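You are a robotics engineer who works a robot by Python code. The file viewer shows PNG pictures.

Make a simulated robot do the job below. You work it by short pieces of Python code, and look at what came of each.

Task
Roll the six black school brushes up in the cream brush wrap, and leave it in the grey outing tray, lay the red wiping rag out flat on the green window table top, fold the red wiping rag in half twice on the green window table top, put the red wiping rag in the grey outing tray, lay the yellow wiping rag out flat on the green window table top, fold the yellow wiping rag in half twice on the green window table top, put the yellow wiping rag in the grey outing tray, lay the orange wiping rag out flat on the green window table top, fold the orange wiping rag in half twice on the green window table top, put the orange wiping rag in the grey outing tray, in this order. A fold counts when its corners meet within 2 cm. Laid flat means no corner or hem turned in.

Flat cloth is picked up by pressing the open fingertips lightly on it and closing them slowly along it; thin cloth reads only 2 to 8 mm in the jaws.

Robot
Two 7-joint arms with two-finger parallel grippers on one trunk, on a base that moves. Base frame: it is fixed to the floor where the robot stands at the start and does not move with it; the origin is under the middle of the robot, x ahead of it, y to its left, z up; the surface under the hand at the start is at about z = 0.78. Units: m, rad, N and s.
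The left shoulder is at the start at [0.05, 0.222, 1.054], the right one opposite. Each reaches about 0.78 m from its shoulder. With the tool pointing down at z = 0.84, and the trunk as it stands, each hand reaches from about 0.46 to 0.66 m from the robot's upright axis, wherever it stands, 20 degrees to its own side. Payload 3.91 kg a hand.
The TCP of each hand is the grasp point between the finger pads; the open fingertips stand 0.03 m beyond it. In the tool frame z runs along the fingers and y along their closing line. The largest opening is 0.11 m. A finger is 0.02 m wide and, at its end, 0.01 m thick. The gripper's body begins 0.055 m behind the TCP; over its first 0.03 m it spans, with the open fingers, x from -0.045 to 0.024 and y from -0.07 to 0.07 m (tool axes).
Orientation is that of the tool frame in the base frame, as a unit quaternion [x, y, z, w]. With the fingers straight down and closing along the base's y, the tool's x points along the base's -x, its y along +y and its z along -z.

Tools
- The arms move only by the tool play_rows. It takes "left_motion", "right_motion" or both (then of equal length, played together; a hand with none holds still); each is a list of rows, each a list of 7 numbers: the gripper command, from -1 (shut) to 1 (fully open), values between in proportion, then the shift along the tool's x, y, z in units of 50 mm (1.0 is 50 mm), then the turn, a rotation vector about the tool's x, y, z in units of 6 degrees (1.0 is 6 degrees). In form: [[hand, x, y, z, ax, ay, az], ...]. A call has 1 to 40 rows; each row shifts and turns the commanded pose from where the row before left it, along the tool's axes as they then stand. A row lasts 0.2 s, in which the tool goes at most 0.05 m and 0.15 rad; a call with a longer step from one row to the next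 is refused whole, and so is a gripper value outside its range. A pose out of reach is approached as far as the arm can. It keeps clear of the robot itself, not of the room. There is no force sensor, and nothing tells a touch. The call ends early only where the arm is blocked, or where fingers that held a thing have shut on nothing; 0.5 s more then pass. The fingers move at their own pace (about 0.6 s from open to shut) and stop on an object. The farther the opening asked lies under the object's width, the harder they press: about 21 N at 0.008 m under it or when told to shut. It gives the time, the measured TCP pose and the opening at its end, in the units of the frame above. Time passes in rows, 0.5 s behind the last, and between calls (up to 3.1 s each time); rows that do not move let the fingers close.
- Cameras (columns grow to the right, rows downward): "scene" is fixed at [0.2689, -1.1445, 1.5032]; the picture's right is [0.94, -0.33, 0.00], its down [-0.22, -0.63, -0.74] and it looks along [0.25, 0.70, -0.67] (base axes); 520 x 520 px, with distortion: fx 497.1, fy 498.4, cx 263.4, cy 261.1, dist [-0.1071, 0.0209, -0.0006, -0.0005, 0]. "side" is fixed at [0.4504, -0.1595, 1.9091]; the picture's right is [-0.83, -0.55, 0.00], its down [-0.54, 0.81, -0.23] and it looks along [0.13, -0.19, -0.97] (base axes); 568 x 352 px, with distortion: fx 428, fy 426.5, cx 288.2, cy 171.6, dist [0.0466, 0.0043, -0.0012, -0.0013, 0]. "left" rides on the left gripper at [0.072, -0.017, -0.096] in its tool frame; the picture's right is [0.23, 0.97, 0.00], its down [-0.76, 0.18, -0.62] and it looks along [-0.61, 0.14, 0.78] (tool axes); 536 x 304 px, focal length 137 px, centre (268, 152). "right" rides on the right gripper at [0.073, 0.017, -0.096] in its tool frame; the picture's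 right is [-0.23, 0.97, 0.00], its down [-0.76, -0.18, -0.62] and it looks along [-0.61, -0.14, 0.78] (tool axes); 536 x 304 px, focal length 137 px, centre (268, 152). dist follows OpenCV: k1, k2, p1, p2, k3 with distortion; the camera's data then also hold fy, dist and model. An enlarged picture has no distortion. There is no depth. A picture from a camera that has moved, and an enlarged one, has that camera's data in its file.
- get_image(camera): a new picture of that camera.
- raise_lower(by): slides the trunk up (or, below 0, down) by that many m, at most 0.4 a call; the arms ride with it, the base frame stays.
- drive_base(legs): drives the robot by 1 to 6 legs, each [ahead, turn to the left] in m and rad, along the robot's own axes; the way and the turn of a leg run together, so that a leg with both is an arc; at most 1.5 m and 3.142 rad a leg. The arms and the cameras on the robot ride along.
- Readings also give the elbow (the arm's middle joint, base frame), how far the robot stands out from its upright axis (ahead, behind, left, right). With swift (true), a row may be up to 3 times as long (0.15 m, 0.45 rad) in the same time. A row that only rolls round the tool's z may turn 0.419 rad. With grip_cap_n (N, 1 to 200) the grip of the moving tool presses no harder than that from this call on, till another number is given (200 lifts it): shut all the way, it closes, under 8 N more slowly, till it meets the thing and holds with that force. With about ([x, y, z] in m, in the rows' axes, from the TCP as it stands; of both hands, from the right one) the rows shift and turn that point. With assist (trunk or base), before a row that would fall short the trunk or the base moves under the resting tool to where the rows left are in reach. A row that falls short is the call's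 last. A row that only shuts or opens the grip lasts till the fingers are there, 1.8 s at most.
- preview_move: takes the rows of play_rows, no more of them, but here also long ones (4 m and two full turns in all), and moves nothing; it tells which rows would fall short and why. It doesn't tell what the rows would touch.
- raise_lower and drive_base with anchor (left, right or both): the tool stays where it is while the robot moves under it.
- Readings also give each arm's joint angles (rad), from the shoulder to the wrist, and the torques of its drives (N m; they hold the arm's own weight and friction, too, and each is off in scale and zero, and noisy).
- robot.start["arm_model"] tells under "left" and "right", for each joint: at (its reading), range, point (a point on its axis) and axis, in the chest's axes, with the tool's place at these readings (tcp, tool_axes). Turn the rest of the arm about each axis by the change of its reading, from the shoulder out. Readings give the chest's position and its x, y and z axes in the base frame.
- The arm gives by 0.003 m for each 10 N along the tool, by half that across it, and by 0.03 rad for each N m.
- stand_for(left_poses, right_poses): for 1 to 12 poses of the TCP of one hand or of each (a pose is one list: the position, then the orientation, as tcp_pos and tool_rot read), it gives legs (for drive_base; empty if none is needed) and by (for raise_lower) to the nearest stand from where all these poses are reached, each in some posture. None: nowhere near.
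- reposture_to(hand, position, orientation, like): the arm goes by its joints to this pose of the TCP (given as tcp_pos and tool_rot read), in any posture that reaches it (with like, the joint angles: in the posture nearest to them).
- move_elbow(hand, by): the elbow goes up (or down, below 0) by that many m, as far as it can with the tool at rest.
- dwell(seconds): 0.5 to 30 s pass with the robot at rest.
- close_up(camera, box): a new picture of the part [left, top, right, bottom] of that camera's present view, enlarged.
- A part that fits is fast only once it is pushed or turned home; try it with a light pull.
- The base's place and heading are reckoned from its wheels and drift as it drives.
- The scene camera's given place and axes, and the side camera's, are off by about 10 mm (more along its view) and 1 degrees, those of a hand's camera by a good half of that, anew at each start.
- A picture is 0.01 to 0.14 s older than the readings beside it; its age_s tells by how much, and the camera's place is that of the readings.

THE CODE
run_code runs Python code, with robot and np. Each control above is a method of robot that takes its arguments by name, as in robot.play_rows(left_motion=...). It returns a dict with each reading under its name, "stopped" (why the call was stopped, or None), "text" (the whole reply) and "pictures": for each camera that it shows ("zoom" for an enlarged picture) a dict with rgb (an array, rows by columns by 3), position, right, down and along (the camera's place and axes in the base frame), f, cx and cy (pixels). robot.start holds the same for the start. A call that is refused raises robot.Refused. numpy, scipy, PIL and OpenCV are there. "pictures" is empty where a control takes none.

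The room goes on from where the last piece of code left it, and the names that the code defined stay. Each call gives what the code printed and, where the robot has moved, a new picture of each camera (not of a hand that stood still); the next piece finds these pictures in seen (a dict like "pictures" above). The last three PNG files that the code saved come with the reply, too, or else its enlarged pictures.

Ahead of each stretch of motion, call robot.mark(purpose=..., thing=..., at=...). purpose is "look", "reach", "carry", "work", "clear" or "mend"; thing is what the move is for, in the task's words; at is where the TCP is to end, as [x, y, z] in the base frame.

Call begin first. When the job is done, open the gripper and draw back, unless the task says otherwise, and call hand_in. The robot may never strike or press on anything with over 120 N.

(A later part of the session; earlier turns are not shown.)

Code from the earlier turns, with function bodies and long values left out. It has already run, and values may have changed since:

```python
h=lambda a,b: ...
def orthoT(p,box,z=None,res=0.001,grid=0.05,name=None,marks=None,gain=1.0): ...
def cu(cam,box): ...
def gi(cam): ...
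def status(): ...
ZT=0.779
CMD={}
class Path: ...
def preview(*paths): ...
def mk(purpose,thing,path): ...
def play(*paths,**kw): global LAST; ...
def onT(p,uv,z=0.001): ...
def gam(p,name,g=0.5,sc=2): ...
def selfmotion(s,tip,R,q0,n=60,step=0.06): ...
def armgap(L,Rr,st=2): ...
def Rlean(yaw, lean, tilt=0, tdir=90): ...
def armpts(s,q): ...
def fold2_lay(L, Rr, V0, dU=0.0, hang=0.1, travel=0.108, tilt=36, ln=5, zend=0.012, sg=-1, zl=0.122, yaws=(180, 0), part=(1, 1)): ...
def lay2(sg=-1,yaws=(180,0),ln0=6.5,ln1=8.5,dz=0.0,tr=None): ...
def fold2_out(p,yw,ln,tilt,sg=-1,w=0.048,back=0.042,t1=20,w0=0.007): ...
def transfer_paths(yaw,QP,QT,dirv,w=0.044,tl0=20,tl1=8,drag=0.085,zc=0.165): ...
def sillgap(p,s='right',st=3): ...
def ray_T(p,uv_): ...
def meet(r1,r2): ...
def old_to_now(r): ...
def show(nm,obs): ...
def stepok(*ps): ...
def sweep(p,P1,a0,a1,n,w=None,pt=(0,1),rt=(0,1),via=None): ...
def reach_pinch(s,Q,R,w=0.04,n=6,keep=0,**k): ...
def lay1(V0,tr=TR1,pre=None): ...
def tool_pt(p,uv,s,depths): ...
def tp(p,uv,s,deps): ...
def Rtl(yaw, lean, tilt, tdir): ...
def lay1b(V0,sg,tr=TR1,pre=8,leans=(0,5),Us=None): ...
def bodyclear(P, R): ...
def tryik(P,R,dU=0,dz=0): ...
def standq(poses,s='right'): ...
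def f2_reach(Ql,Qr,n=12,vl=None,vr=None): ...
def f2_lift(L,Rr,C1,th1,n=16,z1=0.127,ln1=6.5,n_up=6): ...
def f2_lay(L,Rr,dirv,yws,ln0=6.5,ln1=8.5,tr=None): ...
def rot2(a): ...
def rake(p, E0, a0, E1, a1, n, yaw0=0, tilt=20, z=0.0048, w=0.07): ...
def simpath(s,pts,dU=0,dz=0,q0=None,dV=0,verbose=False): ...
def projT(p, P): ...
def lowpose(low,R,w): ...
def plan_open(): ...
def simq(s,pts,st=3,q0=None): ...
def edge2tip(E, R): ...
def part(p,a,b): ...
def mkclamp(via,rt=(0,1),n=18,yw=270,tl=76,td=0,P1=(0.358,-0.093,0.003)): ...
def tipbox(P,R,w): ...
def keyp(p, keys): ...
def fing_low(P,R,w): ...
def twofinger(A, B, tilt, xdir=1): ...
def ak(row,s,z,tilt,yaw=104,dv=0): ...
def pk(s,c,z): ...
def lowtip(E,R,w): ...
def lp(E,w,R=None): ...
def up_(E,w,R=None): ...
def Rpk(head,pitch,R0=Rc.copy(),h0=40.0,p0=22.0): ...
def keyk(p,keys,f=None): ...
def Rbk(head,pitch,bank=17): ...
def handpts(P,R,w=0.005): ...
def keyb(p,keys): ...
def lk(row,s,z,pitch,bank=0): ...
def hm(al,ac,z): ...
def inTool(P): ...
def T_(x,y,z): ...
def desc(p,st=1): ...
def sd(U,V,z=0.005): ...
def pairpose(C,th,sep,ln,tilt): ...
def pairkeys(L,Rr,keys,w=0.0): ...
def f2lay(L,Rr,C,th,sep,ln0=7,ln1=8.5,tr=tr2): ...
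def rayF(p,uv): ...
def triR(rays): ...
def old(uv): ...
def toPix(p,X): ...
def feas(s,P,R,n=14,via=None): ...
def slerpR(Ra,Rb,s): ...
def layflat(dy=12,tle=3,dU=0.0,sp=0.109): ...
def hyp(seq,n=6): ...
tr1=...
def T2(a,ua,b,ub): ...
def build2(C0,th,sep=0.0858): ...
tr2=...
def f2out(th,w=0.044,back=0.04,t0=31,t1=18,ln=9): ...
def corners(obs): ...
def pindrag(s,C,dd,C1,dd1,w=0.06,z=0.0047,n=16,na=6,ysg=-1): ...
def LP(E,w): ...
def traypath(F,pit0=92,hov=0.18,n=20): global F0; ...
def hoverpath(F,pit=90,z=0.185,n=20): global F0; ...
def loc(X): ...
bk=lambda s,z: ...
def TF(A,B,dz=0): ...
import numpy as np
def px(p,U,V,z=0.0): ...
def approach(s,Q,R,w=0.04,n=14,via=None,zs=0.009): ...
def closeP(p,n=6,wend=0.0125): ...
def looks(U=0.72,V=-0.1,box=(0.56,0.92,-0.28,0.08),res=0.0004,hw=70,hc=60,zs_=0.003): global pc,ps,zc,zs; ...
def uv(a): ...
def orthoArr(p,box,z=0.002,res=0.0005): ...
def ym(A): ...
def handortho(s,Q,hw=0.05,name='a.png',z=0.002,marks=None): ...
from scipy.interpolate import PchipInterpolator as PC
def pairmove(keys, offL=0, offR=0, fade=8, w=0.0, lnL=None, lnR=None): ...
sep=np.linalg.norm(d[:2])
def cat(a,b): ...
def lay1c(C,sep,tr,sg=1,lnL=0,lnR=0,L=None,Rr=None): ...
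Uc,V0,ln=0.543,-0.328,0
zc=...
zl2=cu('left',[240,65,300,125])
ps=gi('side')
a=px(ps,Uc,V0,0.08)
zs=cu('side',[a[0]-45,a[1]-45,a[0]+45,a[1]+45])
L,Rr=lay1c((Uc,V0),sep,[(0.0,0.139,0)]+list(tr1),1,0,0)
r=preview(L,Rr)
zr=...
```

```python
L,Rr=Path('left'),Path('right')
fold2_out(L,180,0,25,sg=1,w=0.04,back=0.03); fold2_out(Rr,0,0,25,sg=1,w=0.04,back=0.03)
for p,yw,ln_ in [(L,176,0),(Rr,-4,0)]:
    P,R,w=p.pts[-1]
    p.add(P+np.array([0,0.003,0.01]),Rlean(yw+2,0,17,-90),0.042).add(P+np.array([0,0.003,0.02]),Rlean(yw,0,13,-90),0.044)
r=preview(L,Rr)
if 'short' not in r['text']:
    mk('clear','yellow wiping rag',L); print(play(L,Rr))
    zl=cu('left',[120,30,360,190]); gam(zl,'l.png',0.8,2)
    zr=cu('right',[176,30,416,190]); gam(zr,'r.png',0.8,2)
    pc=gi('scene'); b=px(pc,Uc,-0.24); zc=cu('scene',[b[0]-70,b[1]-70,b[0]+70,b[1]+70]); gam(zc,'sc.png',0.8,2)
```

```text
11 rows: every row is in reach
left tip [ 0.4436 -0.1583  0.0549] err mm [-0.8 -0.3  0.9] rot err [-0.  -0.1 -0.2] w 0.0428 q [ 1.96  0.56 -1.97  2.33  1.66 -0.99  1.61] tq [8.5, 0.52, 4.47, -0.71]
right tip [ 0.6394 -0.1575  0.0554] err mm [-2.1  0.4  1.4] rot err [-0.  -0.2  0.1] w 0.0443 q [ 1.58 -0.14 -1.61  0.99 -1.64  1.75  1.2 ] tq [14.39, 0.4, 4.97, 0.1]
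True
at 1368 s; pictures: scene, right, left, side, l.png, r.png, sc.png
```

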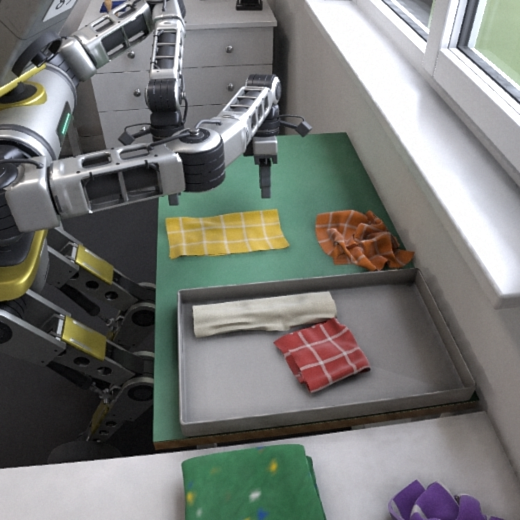

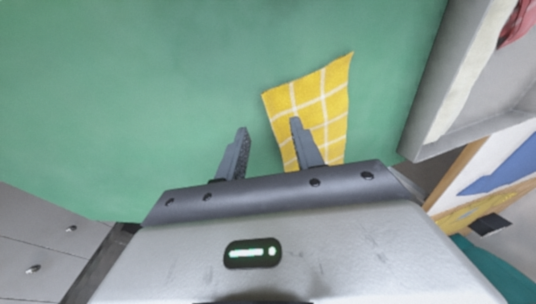

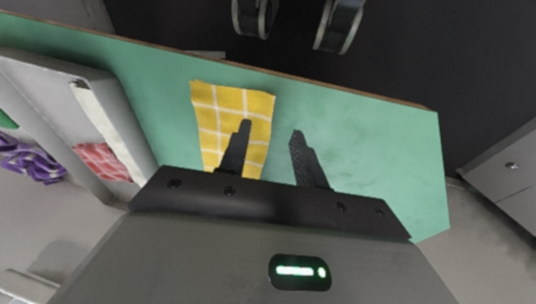

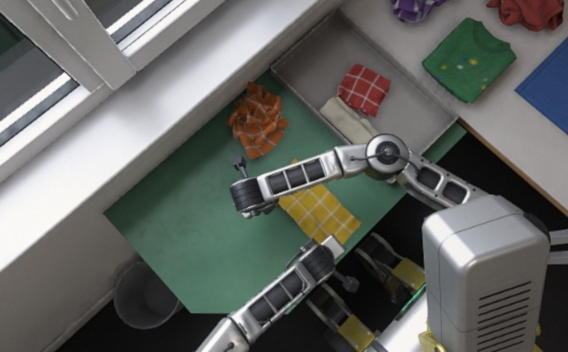

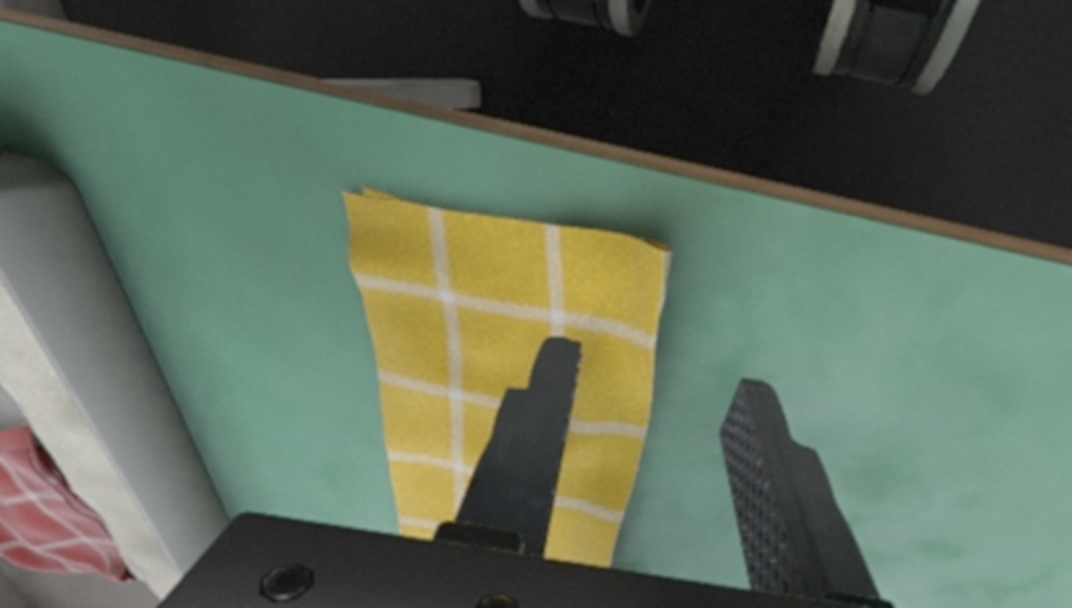

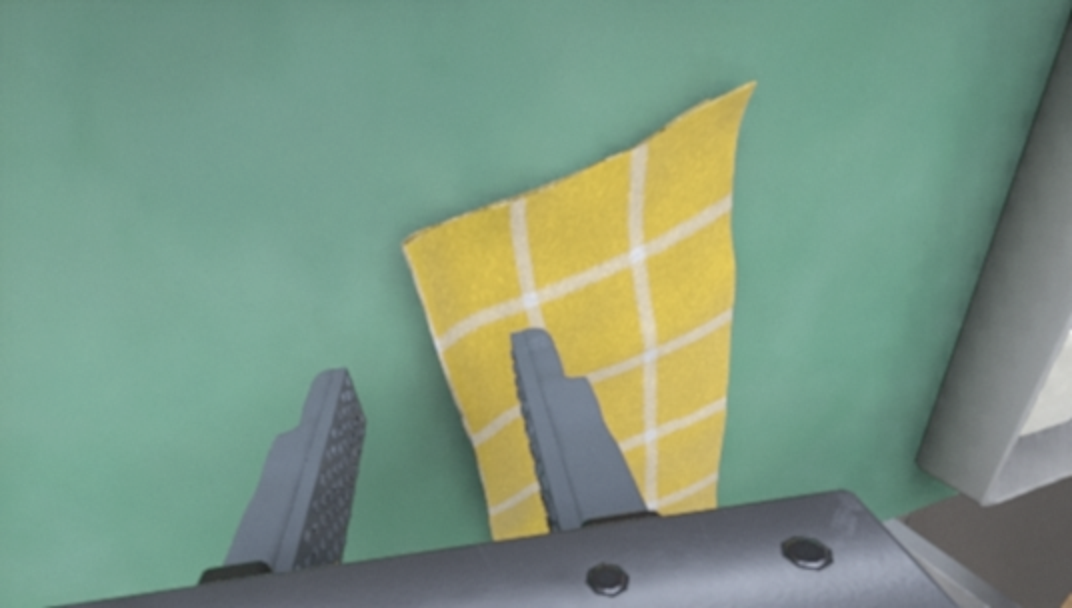

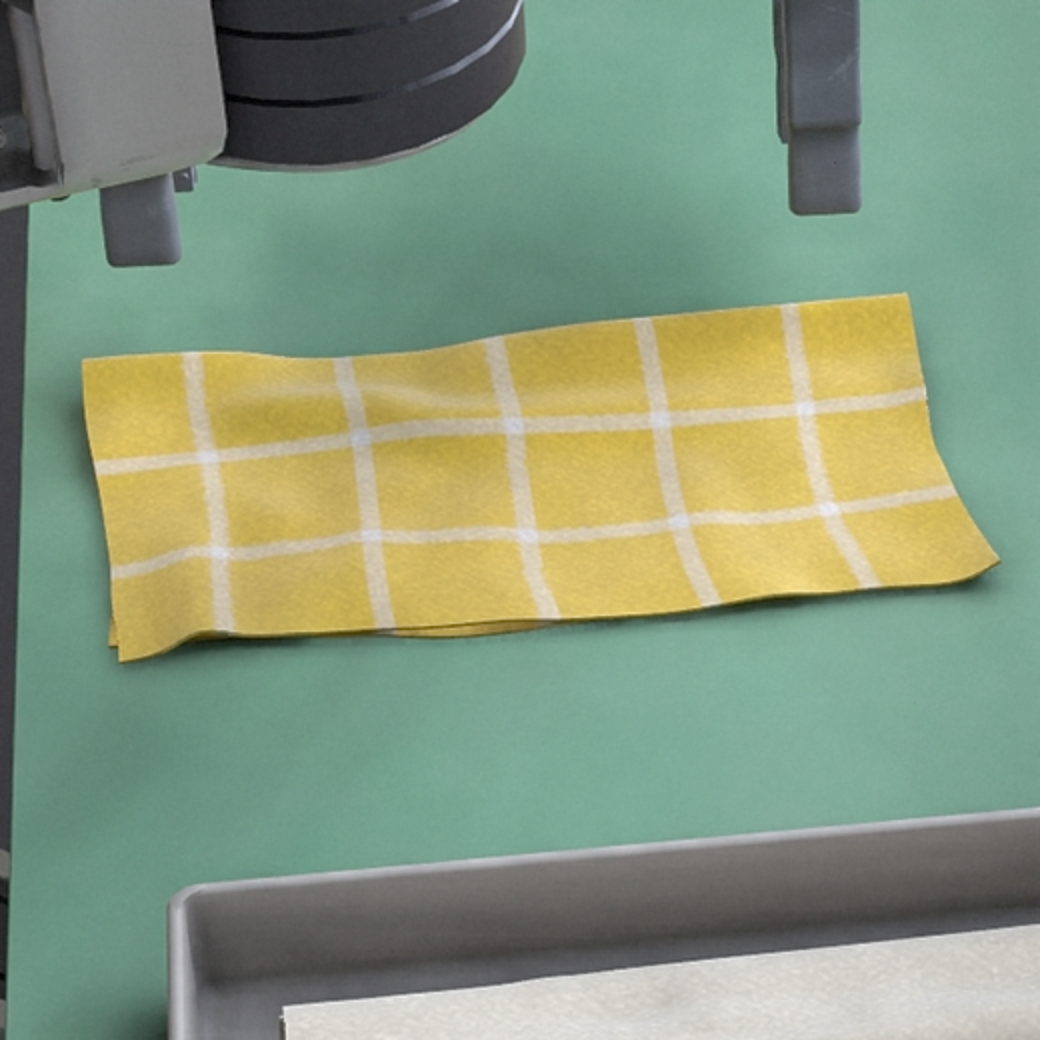

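```python
nt=T2(zc,(119,662),zl,(343,192)); nb=T2(zc,(108,647),zl,(364,188)); ft=T2(zc,(1000,561),zr,(757,81))
fn=T2(zc,(82,359),zl,(671,250)); ff=T2(zc,(906,292),zr,(403,245))
print(nt,nb,ft,fn,ff,sep='\n')
zr2=cu('right',[315,40,365,75]); gam(zr2,'r.png',0.8,2)
ps=gi('side'); a=px(ps,Uc,-0.24); zs=cu('side',[a[0]-55,a[1]-55,a[0]+55,a[1]+55])
orthoT(zs,(0.40,0.70,-0.33,-0.13),z=ZT+0.004,res=0.0003,grid=0.02,name='o1.png',gain=1.2)
zs2=cu('side',[px(ps,0.668,-0.288)[0]-12,px(ps,0.668,-0.288)[1]-8,px(ps,0.668,-0.288)[0]+12,px(ps,0.668,-0.288)[1]+8]); gam(zs2,'a.png',0.8,1)
```

```text
(array([ 0.4272, -0.2886,  0.0018]), 0.1)
(array([ 0.4242, -0.2807,  0.0006]), 0.4)
(array([ 0.6738, -0.2869,  0.011 ]), 0.2)
(array([ 0.417 , -0.1657,  0.0119]), 0.3)
(array([ 0.6657, -0.1644,  0.0127]), 0.6)
at 1368 s; pictures: r.png, o1.png, a.png
```

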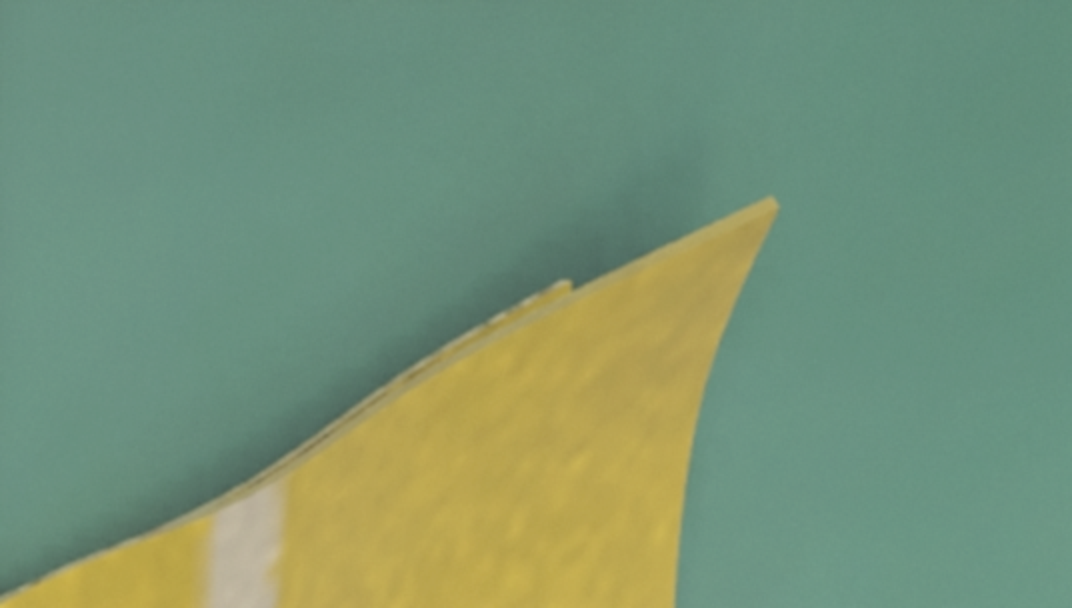

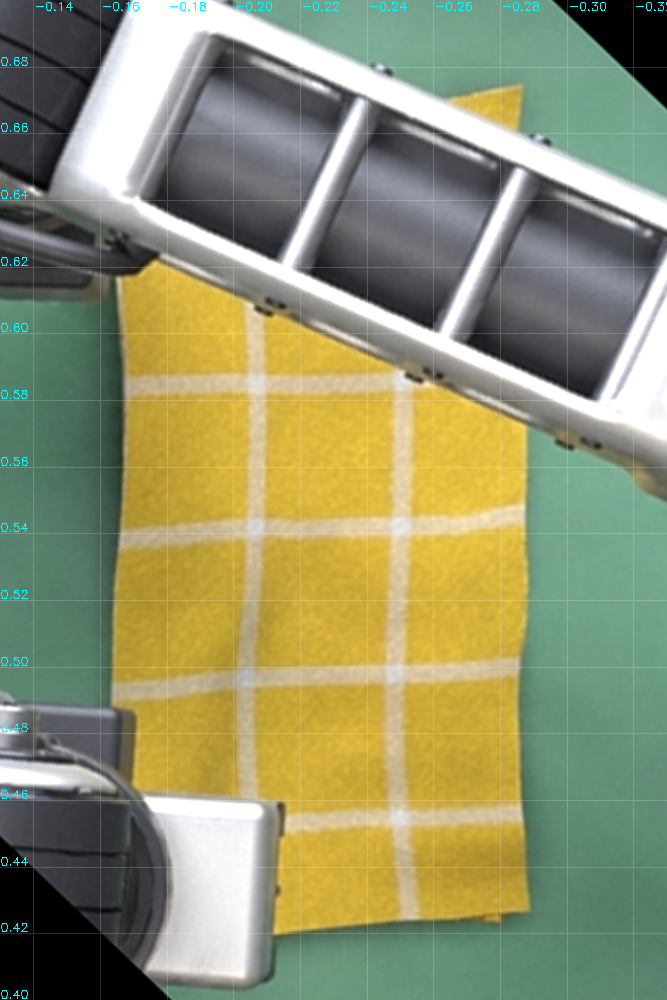

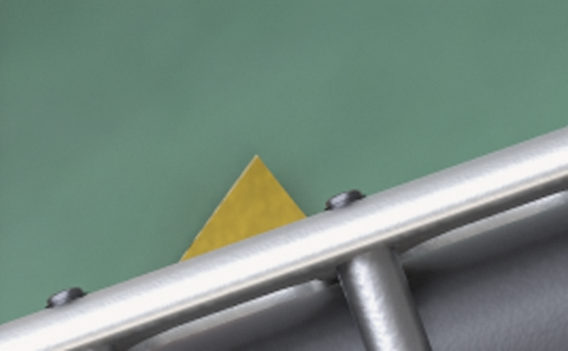

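```python
fb=onT(zr2,h(570,283),0.001); print(fb)
for z_ in (0.001,0.004): print(onT(zr2,h(570,283),z_))
sv={k:(v[0].copy(),v[1].copy(),v[2]) for k,v in CMD.items()}
CMD['left']=(np.array([0.5282,-0.2089+0.0429,0.0012]),Rlean(90,6),0.0); CMD['right']=(np.array([0.5282,-0.2089-0.0429,0.0022]),Rlean(-90,6),0.0)
try:
    CMD['left']=(np.array([0.5282,-0.2089+0.0429,0.134]),Rlean(90,7),0.0); CMD['right']=(np.array([0.5282,-0.2089-0.0429,0.134]),Rlean(-90,7),0.0)
    o=build2(np.array([0.472,-0.29]),40); L,Rr=o[0],o[1]; desc(L,3); desc(Rr,3); n0=len(L.pts)
    f2lay(L,Rr,np.array([0.472,-0.29]),40,0.0858,ln0=8.5,ln1=9,tr=tr2); print(tr2); desc(part(L,n0-1,len(L.pts)-1),2)
    CMD['left']=L.pts[-1]; CMD['right']=Rr.pts[-1]
    L,Rr=f2out(40); desc(L,1)
except Exception as e:
    import traceback; traceback.print_exc()
for k in sv: CMD[k]=sv[k]
```

```text
[ 0.6715 -0.2783  0.001 ]
[ 0.6715 -0.2783  0.001 ]
[ 0.6721 -0.2762  0.004 ]
0 [ 0.528 -0.166  0.134] tilt 7 tdir -90 x [ 0.    0.99 -0.12] w 0.0
3 [ 0.507 -0.187  0.133] tilt 10 tdir -122 x [-0.19  0.97 -0.13] w 0.0
6 [ 0.485 -0.209  0.132] tilt 16 tdir -130 x [-0.37  0.92 -0.14] w 0.0
9 [ 0.465 -0.233  0.132] tilt 22 tdir -128 x [-0.54  0.83 -0.13] w 0.0
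12 [ 0.444 -0.257  0.131] tilt 29 tdir -122 x [-0.69  0.71 -0.13] w 0.0
0 [ 0.528 -0.252  0.134] tilt 7 tdir 90 x [ 0.   -0.99 -0.12] w 0.0
3 [ 0.522 -0.271  0.133] tilt 10 tdir 142 x [ 0.16 -0.98 -0.13] w 0.0
6 [ 0.515 -0.29   0.132] tilt 16 tdir 170 x [ 0.31 -0.94 -0.14] w 0.0
9 [ 0.507 -0.307  0.132] tilt 22 tdir -172 x [ 0.45 -0.88 -0.13] w 0.0
12 [ 0.5   -0.323  0.131] tilt 29 tdir -158 x [ 0.58 -0.8  -0.13] w 0.0
[(0.003, 0.125, 29), (0.01, 0.119, 30), (0.021, 0.112, 31), (0.037, 0.104, 31), (0.056, 0.094, 31), (0.076, 0.08, 31), (0.094, 0.063, 31), (0.109, 0.046, 31), (0.121, 0.031, 31), (0.129, 0.021, 31), (0.134, 0.015, 31), (0.137, 0.013, 31)]
0 [ 0.444 -0.257  0.131] tilt 29 tdir -122 x [-0.69  0.71 -0.13] w 0.0
2 [ 0.452 -0.251  0.119] tilt 31 tdir -123 x [-0.69  0.71 -0.13] w 0.0
4 [ 0.473 -0.233  0.104] tilt 32 tdir -124 x [-0.69  0.71 -0.13] w 0.0
6 [ 0.503 -0.208  0.08 ] tilt 32 tdir -123 x [-0.7   0.71 -0.13] w 0.0
8 [ 0.528 -0.187  0.046] tilt 32 tdir -123 x [-0.7   0.71 -0.13] w 0.0
10 [ 0.543 -0.174  0.021] tilt 32 tdir -123 x [-0.7   0.71 -0.13] w 0.0
11 [ 0.547 -0.171  0.015] tilt 32 tdir -123 x [-0.7   0.71 -0.13] w 0.0
0 [ 0.549 -0.169  0.013] tilt 32 tdir -123 x [-0.7   0.7  -0.13] w 0.0
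1 [ 0.546 -0.172  0.016] tilt 32 tdir -123 x [-0.7   0.7  -0.13] w 0.018
2 [ 0.541 -0.176  0.02 ] tilt 32 tdir -123 x [-0.7   0.7  -0.13] w 0.033
3 [ 0.537 -0.179  0.023] tilt 32 tdir -123 x [-0.7   0.7  -0.13] w 0.044
4 [ 0.537 -0.179  0.023] tilt 32 tdir -123 x [-0.7   0.7  -0.13] w 0.044
5 [ 0.543 -0.174  0.027] tilt 30 tdir -122 x [-0.69  0.71 -0.14] w 0.044
6 [ 0.549 -0.169  0.031] tilt 27 tdir -120 x [-0.69  0.71 -0.14] w 0.044
7 [ 0.556 -0.164  0.035] tilt 25 tdir -118 x [-0.68  0.72 -0.14] w 0.044
8 [ 0.562 -0.159  0.039] tilt 22 tdir -116 x [-0.68  0.72 -0.15] w 0.044
9 [ 0.568 -0.154  0.043] tilt 20 tdir -113 x [-0.67  0.73 -0.15] w 0.044
at 1368 s; pictures: none, as the robot has not moved
```

```python
phi=1.8
QL=np.array([0.5435,-0.183,0.0012]); QR=np.array([0.5477,-0.268,0.0022])
RL_=Rlean(90+phi,6); RR_=Rlean(-90+phi,6)
def keypath(s,keys):
    # keys: (row,P,R,w); starts from CMD; positions by pchip, rotations by slerp between keys with pchip timing
    P0,R0,w0=CMD[s]; ks=[(0,P0,R0,w0)]+list(keys); rows=np.array([k[0] for k in ks],float)
    f=PC(rows,np.array([np.r_[k[1],k[3]] for k in ks])); p=Path(s)
    for i in range(1,int(rows[-1])+1):
        j=min(np.searchsorted(rows,i,side='left'),len(ks)-1); t=(i-rows[j-1])/(rows[j]-rows[j-1]); v=f(i)
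        p.add(v[:3],slerpR(ks[j-1][2],ks[j][2],t),float(v[3]))
    return p
A=np.array
L=keypath('left',[(6,A([0.485,-0.150,0.056]),Rlean(132,4,6,-90),0.048),(12,A([0.535,-0.168,0.042]),RL_,0.052),(15,QL+A([0,0.001,0.024]),RL_,0.052)])
Rr=keypath('right',[(6,A([0.618,-0.235,0.056]),Rlean(-46,4,6,-90),0.048),(12,A([0.558,-0.276,0.042]),RR_,0.052),(15,QR+A([0,-0.001,0.023]),RR_,0.052)])
armgap(L,Rr,1); r=preview(L,Rr)
```

```text
(0, 92, (0.27)) (1, 95, (0.14)) (2, 90, (0.14)) (3, 84, (0.14)) (4, 79, (0.14)) (5, 74, (0.14)) (6, 69, (0.15)) (7, 61, (0.15)) (8, 53, (0.14)) (9, 45, (0.14)) (10, 40, (0.14)) (11, 35, (0.14)) (12, 31, (0.13)) (13, 26, (0.13)) (14, 19, (0.12)) (15, 9, (0.11))
[ 1.8   0.36 -1.94  1.86  1.72 -1.14 -0.12] [ 1.41  0.57 -1.5   1.93 -1.67  1.5   2.9 ]
15 rows: every row is in reach
at 1368 s; pictures: scene, side
```

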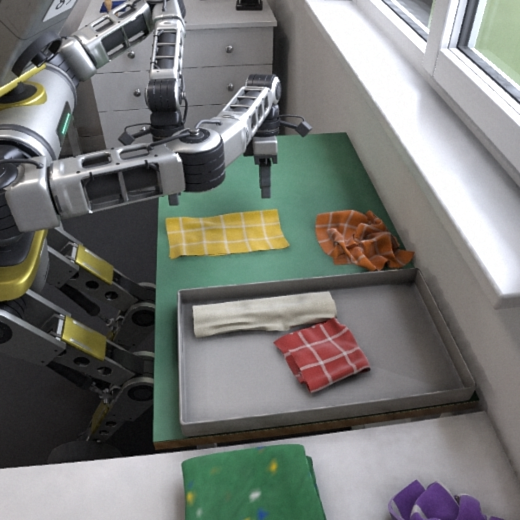

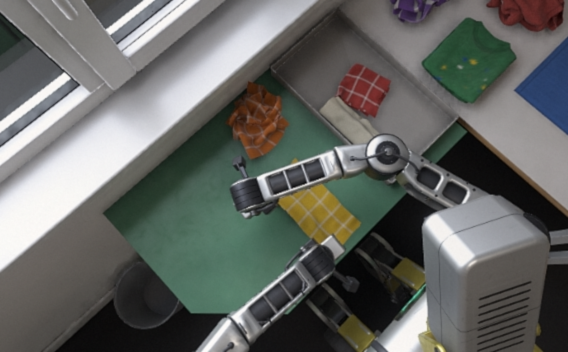

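```python
mk('reach','yellow wiping rag',L); print(play(L,Rr))
zl=handortho('left',QL,name='l.png',z=0.008,hw=0.05); zr=handortho('right',QR,name='r.png',z=0.004,hw=0.05)
pl=gi('left'); pr=gi('right')
orthoT(pr,(0.40,0.70,-0.33,-0.20),z=ZT+0.003,res=0.0004,grid=0.02,name='a.png')
```

```text
left tip [ 0.543  -0.1822  0.0264] err mm [-0.5 -0.2  1.2] rot err [ 0.3 -0.3  0.2] w 0.0518 q [ 1.8   0.36 -1.93  1.86  1.71 -1.15 -0.1 ] tq [11.39, 0.95, 5.28, -0.91]
right tip [ 0.5459 -0.2684  0.0262] err mm [-1.8  0.6  1. ] rot err [ 0.2 -0.1  0. ] w 0.0505 q [ 1.41  0.58 -1.49  1.94 -1.68  1.5   2.9 ] tq [11.81, 0.03, 6.17, 0.99]
True
at 1372 s; pictures: scene, right, left, side, l.png, r.png, a.png
```

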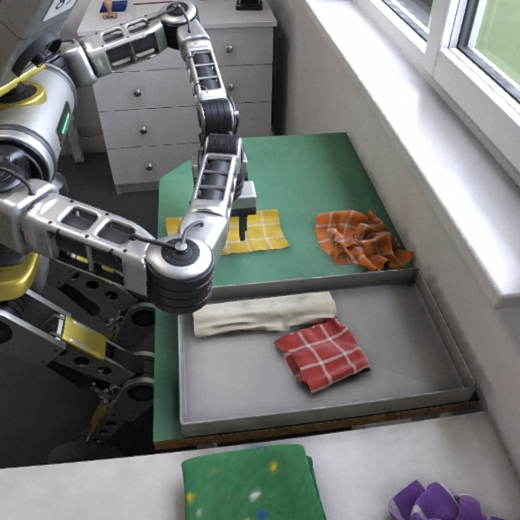

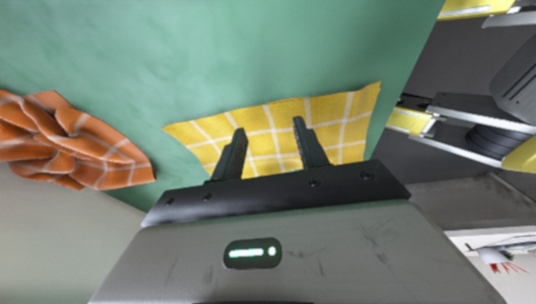

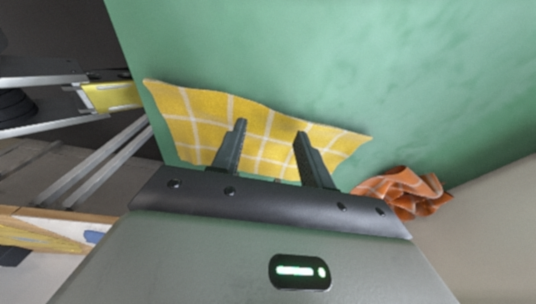

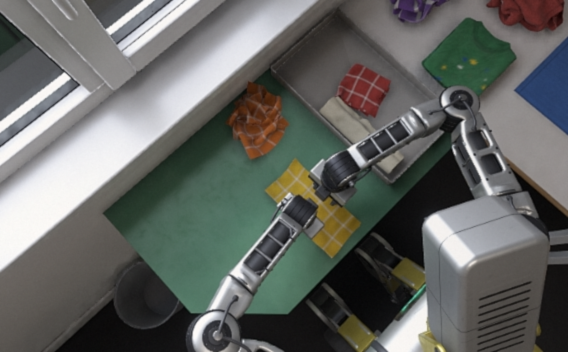

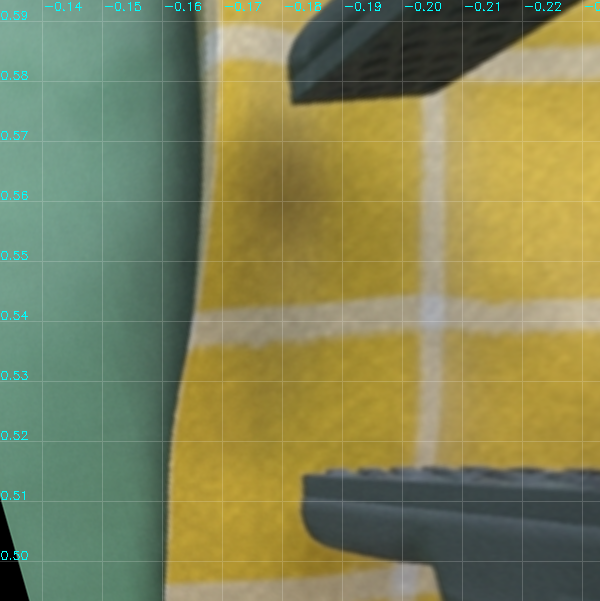

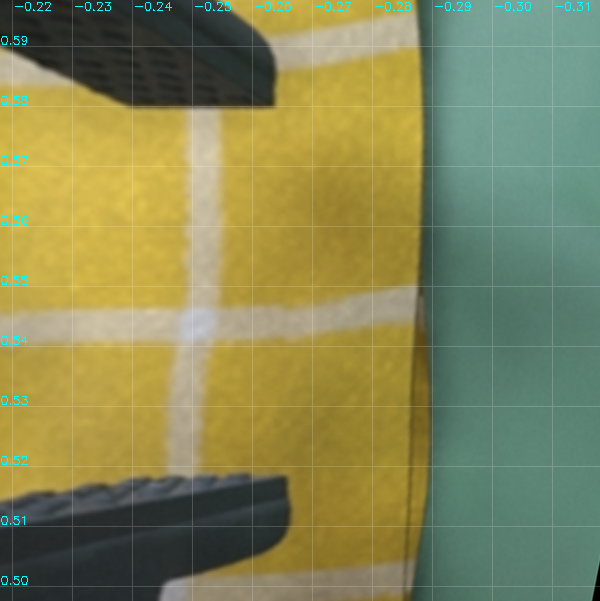

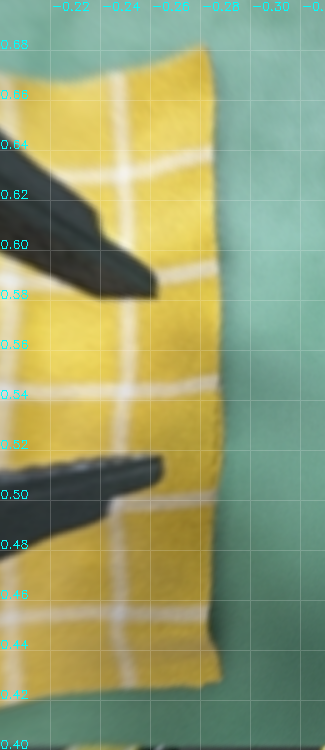

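```python
L=closeP(approach('left',QL,RL_,0.052,n=2,zs=0.009),n=8); Rr=closeP(approach('right',QR,RR_,0.052,n=2,zs=0.009),n=8)
r=preview(L,Rr)
if 'short' not in r['text']:
    mk('reach','yellow wiping rag',L); print(play(L,Rr))
z=cu('left',[190,70,350,170]); gam(z,'l.png',0.8,2)
z=cu('right',[186,70,346,170]); gam(z,'r.png',0.8,2)
```

```text
14 rows: every row is in reach
left tip [ 0.5431 -0.1837  0.0039] err mm [-0.4 -0.7  2.7] rot err [ 0.1 -0.4 -0.3] w 0.0043 q [ 1.76  0.35 -1.96  1.85  1.67 -1.11 -0.1 ] tq [10.58, 1.13, 4.21, -0.57]
right tip [ 0.5461 -0.2673  0.0053] err mm [-1.6  0.7  3.1] rot err [ 0.3 -0.3 -0. ] w 0.0093 q [ 1.37  0.57 -1.52  1.93 -1.72  1.47  2.9 ] tq [10.48, 0.65, 4.59, 0.86]
True
at 1381 s; pictures: scene, right, left, side, l.png, r.png
```

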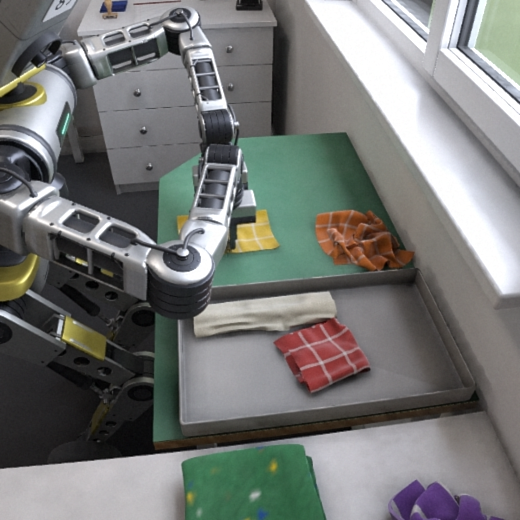

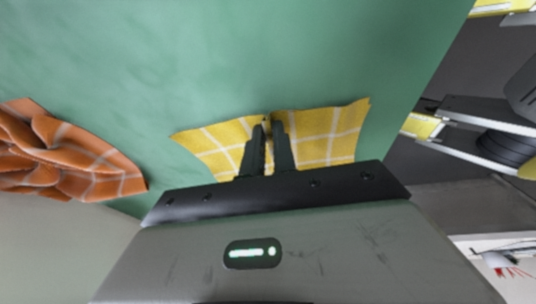

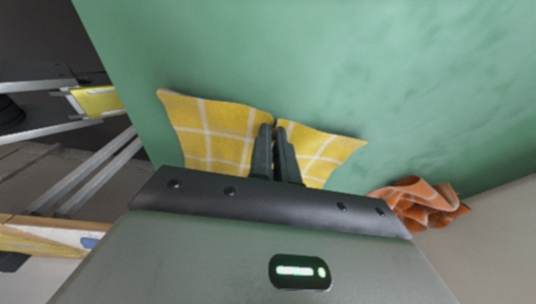

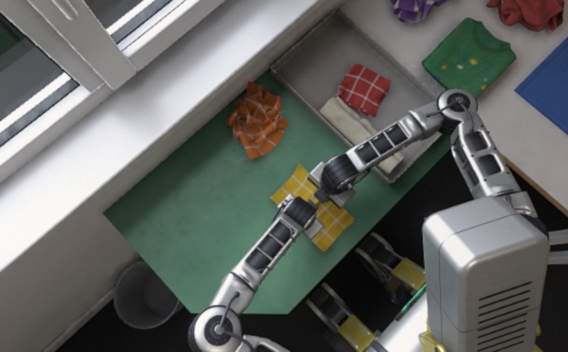

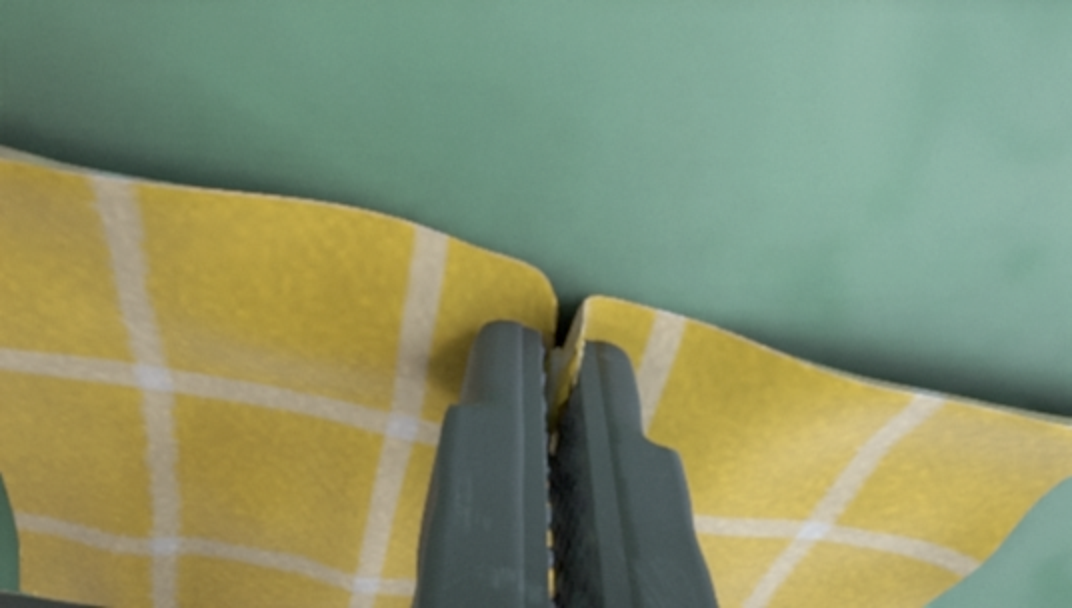

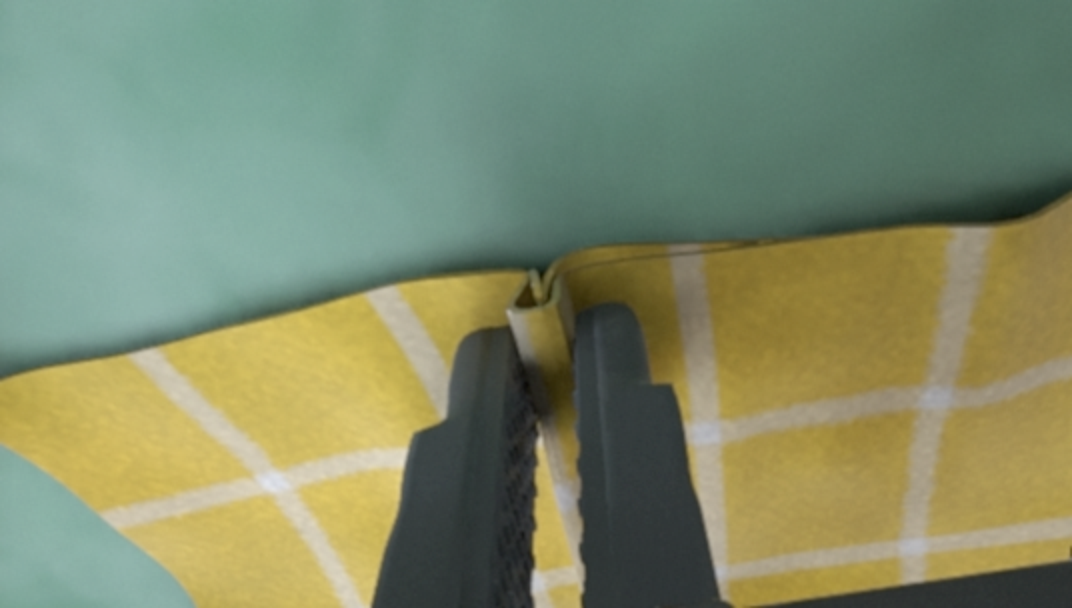

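```python
z=cu('right',[250,100,286,140]); gam(z,'r.png',0.7,2)
z2=cu('left',[255,105,295,145]); gam(z2,'l.png',0.7,2)
pc=gi('scene'); b=px(pc,0.546,-0.27,0.01); zc=cu('scene',[b[0]-25,b[1]-25,b[0]+25,b[1]+25]); gam(zc,'sc.png',0.8,2)
status()
```

```text
left tcp [ 0.5428 -0.1806  0.8127] tip [ 0.5431 -0.1837  0.7829] z [ 0.01 -0.1  -0.99] yaw 91.5 w 0.0043 q [ 1.76  0.35 -1.96  1.85  1.67 -1.11 -0.1 ] tq [10.58, 1.13, 4.21, -0.57, -0.3, -0.4, -0.13] elb z 1.101
right tcp [ 0.546  -0.2706  0.8141] tip [ 0.5461 -0.2673  0.7843] z [ 0.    0.11 -0.99] yaw -88.2 w 0.0093 q [ 1.37  0.57 -1.52  1.93 -1.72  1.47  2.9 ] tq [10.48, 0.65, 4.59, 0.86, -0.17, 0.22, 0.07] elb z 1.004
t 1381.1 stopped None chest [ 0.1572 -0.2043  1.0539]
at 1381 s; pictures: r.png, l.png, sc.png
```

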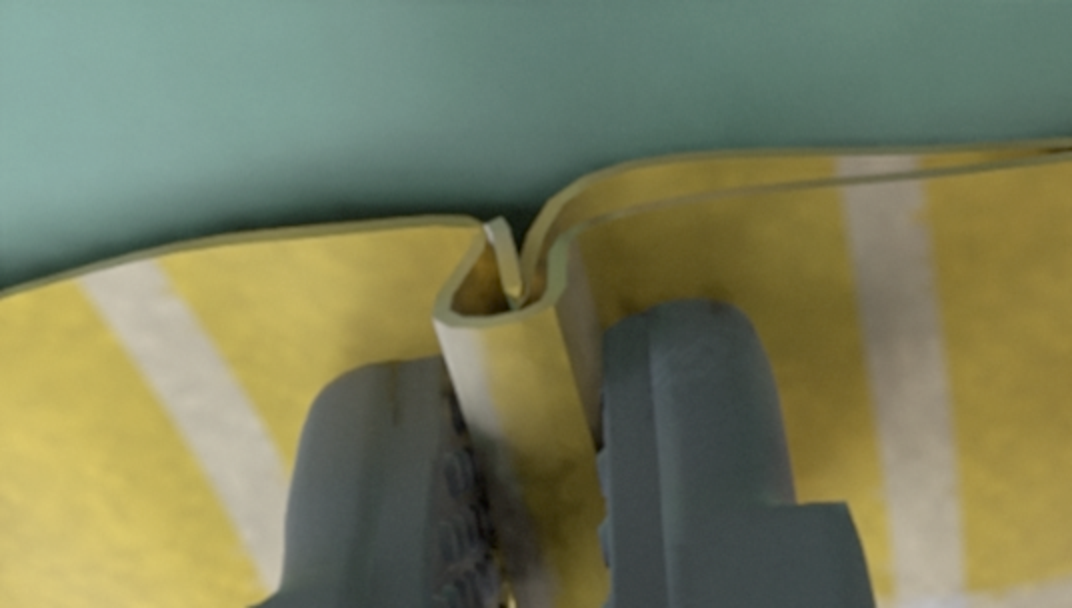

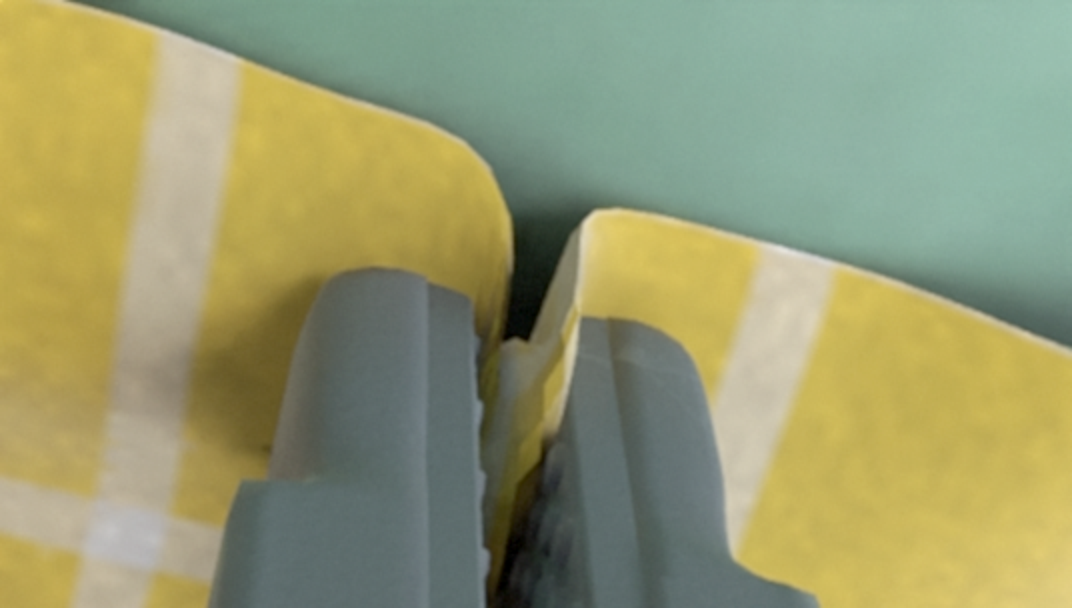

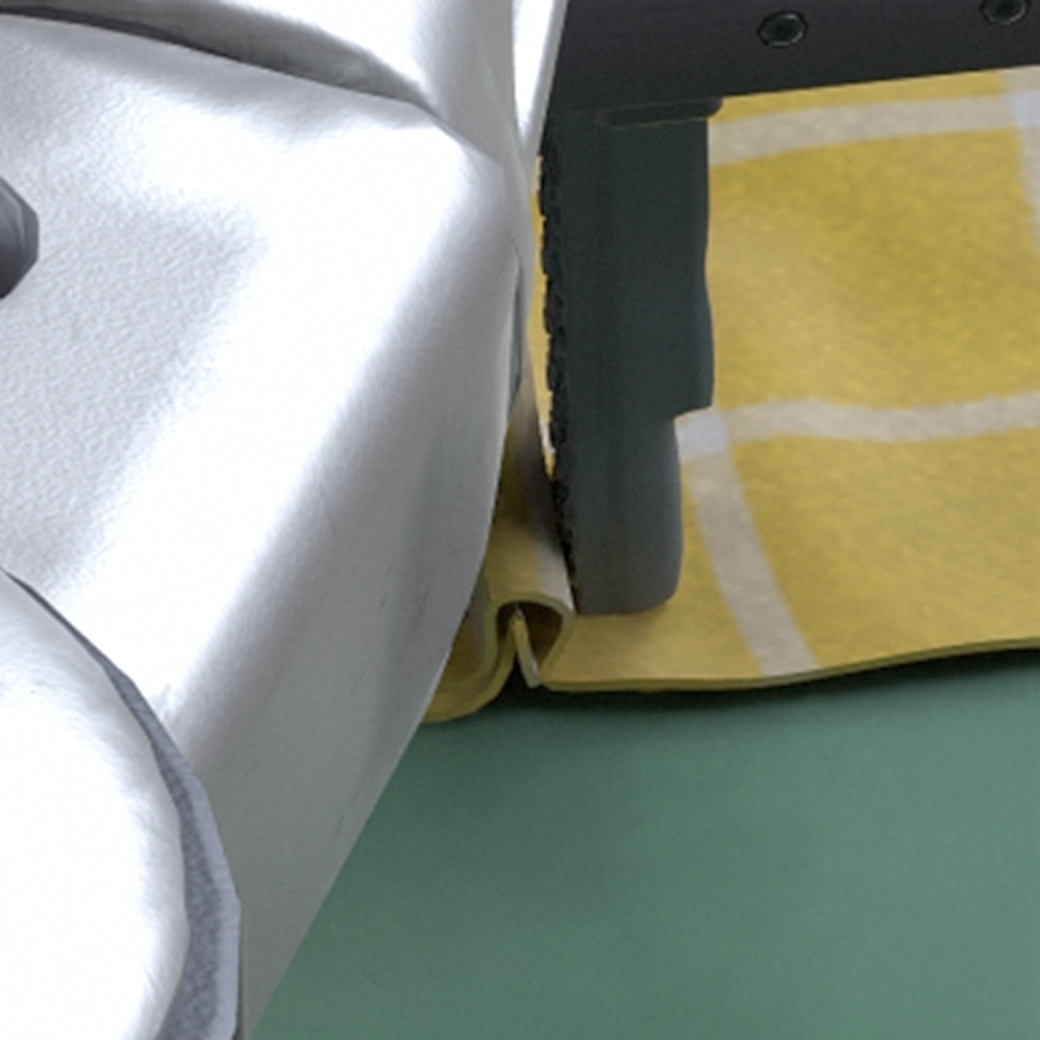

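```python
L=Path('left'); Rr=Path('right')
for z_ in (0.004,0.009,0.016,0.024,0.03):
    L.add(A([QL[0],QL[1]+0.0005,z_+0.001]),RL_,0.0); Rr.add(A([QR[0],QR[1]-0.0005,z_+0.0015]),RR_,0.0)
r=preview(L,Rr)
if 'short' not in r['text']:
    mk('work','yellow wiping rag',L); print(play(L,Rr))
z=cu('right',[228,90,308,140]); gam(z,'r.png',0.7,2)
pc=gi('scene'); b=px(pc,0.546,-0.27,0.025); zc=cu('scene',[b[0]-35,b[1]-35,b[0]+45,b[1]+35]); gam(zc,'sc.png',0.8,2)
```

```text
5 rows: every row is in reach
left tip [ 0.5427 -0.1832  0.0323] err mm [-0.8 -0.7  1.3] rot err [ 0.3 -0.3 -0.3] w 0.0043 q [ 1.81  0.36 -1.92  1.87  1.72 -1.16 -0.11] tq [11.43, 0.73, 4.91, -0.83]
right tip [ 0.5454 -0.268   0.0328] err mm [-2.3  0.5  1.3] rot err [ 0.3 -0.2 -0.1] w 0.004 q [ 1.42  0.58 -1.48  1.95 -1.66  1.52  2.91] tq [12.47, 0.53, 5.88, 0.65]
True
at 1383 s; pictures: scene, right, left, side, r.png, sc.png
```

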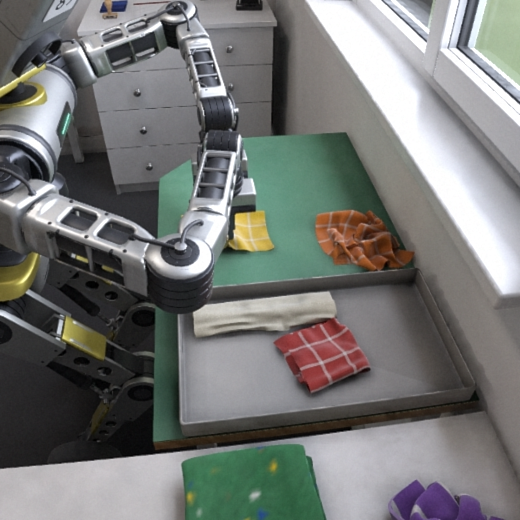

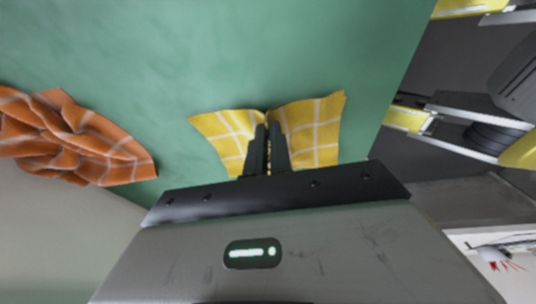

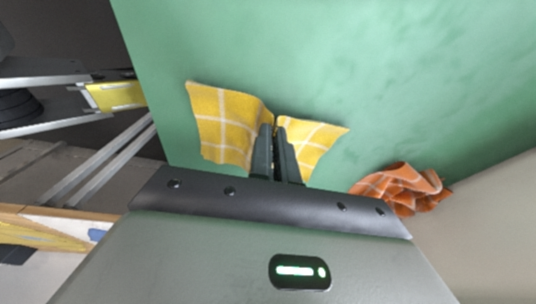

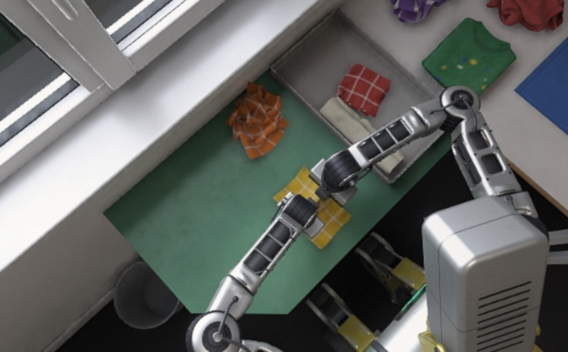

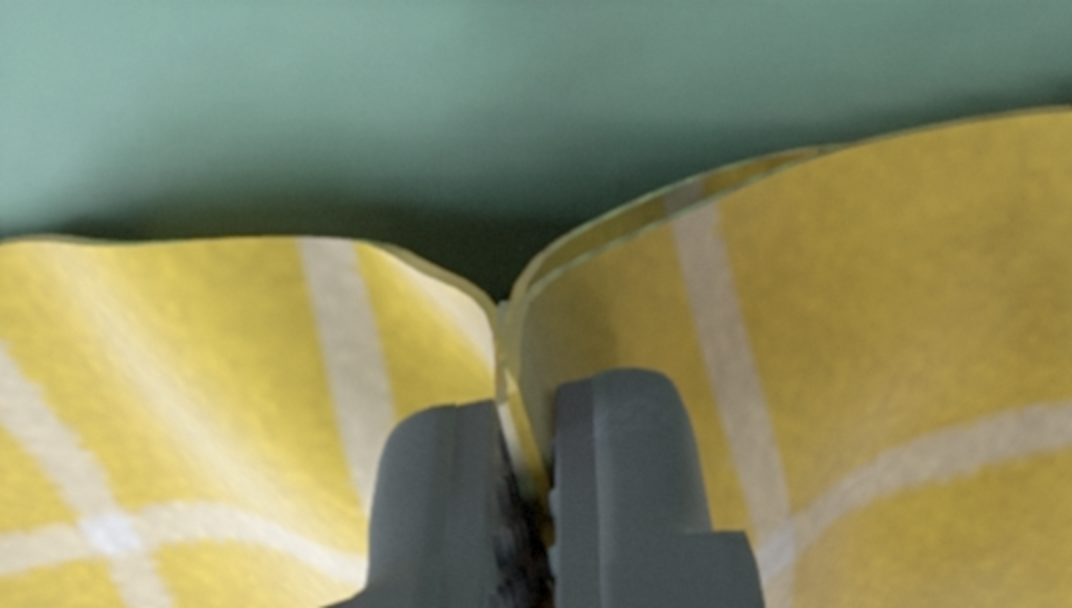

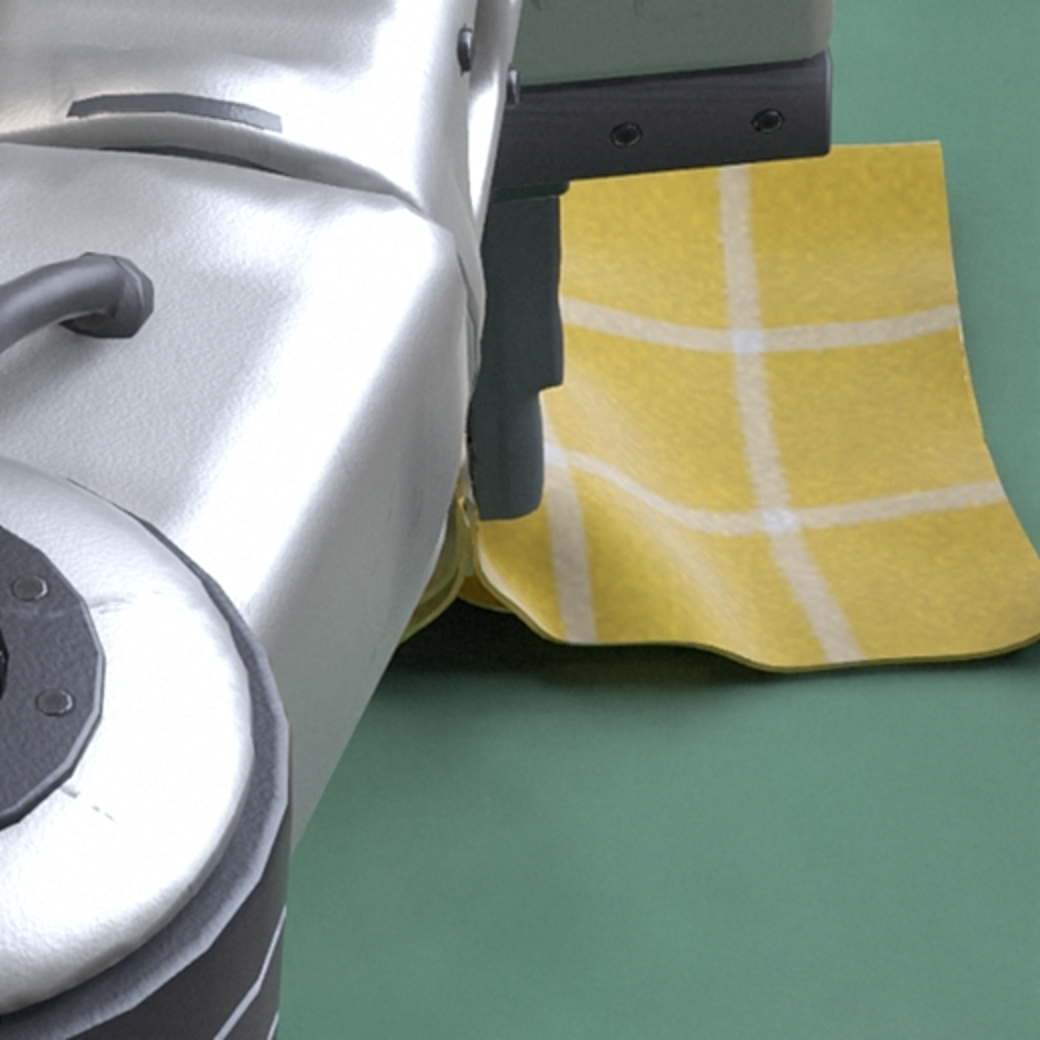

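```python
Cc=(QL+QR)/2; sep2=0.0861
L=Path('left'); Rr=Path('right')
for i,z_ in enumerate((0.04,0.054,0.070,0.086,0.101,0.114,0.124,0.131,0.135)):
    ln=6+min(1,(i+1)/4)
    L.add(A([QL[0],QL[1]+0.0005,z_]),Rlean(90+phi,ln),0.0); Rr.add(A([QR[0],QR[1]-0.0005,z_+0.0005]),Rlean(-90+phi,ln),0.0)
r=preview(L,Rr)
if 'short' not in r['text']:
    mk('work','yellow wiping rag',L); print(play(L,Rr))
zr=cu('right',[218,55,318,145]); gam(zr,'r.png',0.7,2)
zl=cu('left',[218,55,318,145]); gam(zl,'l.png',0.7,2)
pc=gi('scene'); b=px(pc,0.546,-0.25,0.07); zc=cu('scene',[b[0]-45,b[1]-45,b[0]+45,b[1]+45]); gam(zc,'sc.png',0.8,2)
```

```text
9 rows: every row is in reach
left tip [ 0.5427 -0.1828  0.1367] err mm [-0.8 -0.3  1.7] rot err [-0.2 -0.2 -0.2] w 0.0043 q [ 1.98  0.41 -1.77  1.84  1.95 -1.32 -0.18] tq [10.75, 0.29, 4.92, -2.2]
right tip [ 0.5453 -0.2679  0.1371] err mm [-2.4  0.6  1.6] rot err [ 0.  -0.2 -0.1] w 0.004 q [ 1.61  0.56 -1.34  1.92 -1.43  1.67  2.92] tq [12.59, 0.58, 6.09, -0.44]
True
at 1386 s; pictures: scene, right, left, side, r.png, l.png, sc.png
```

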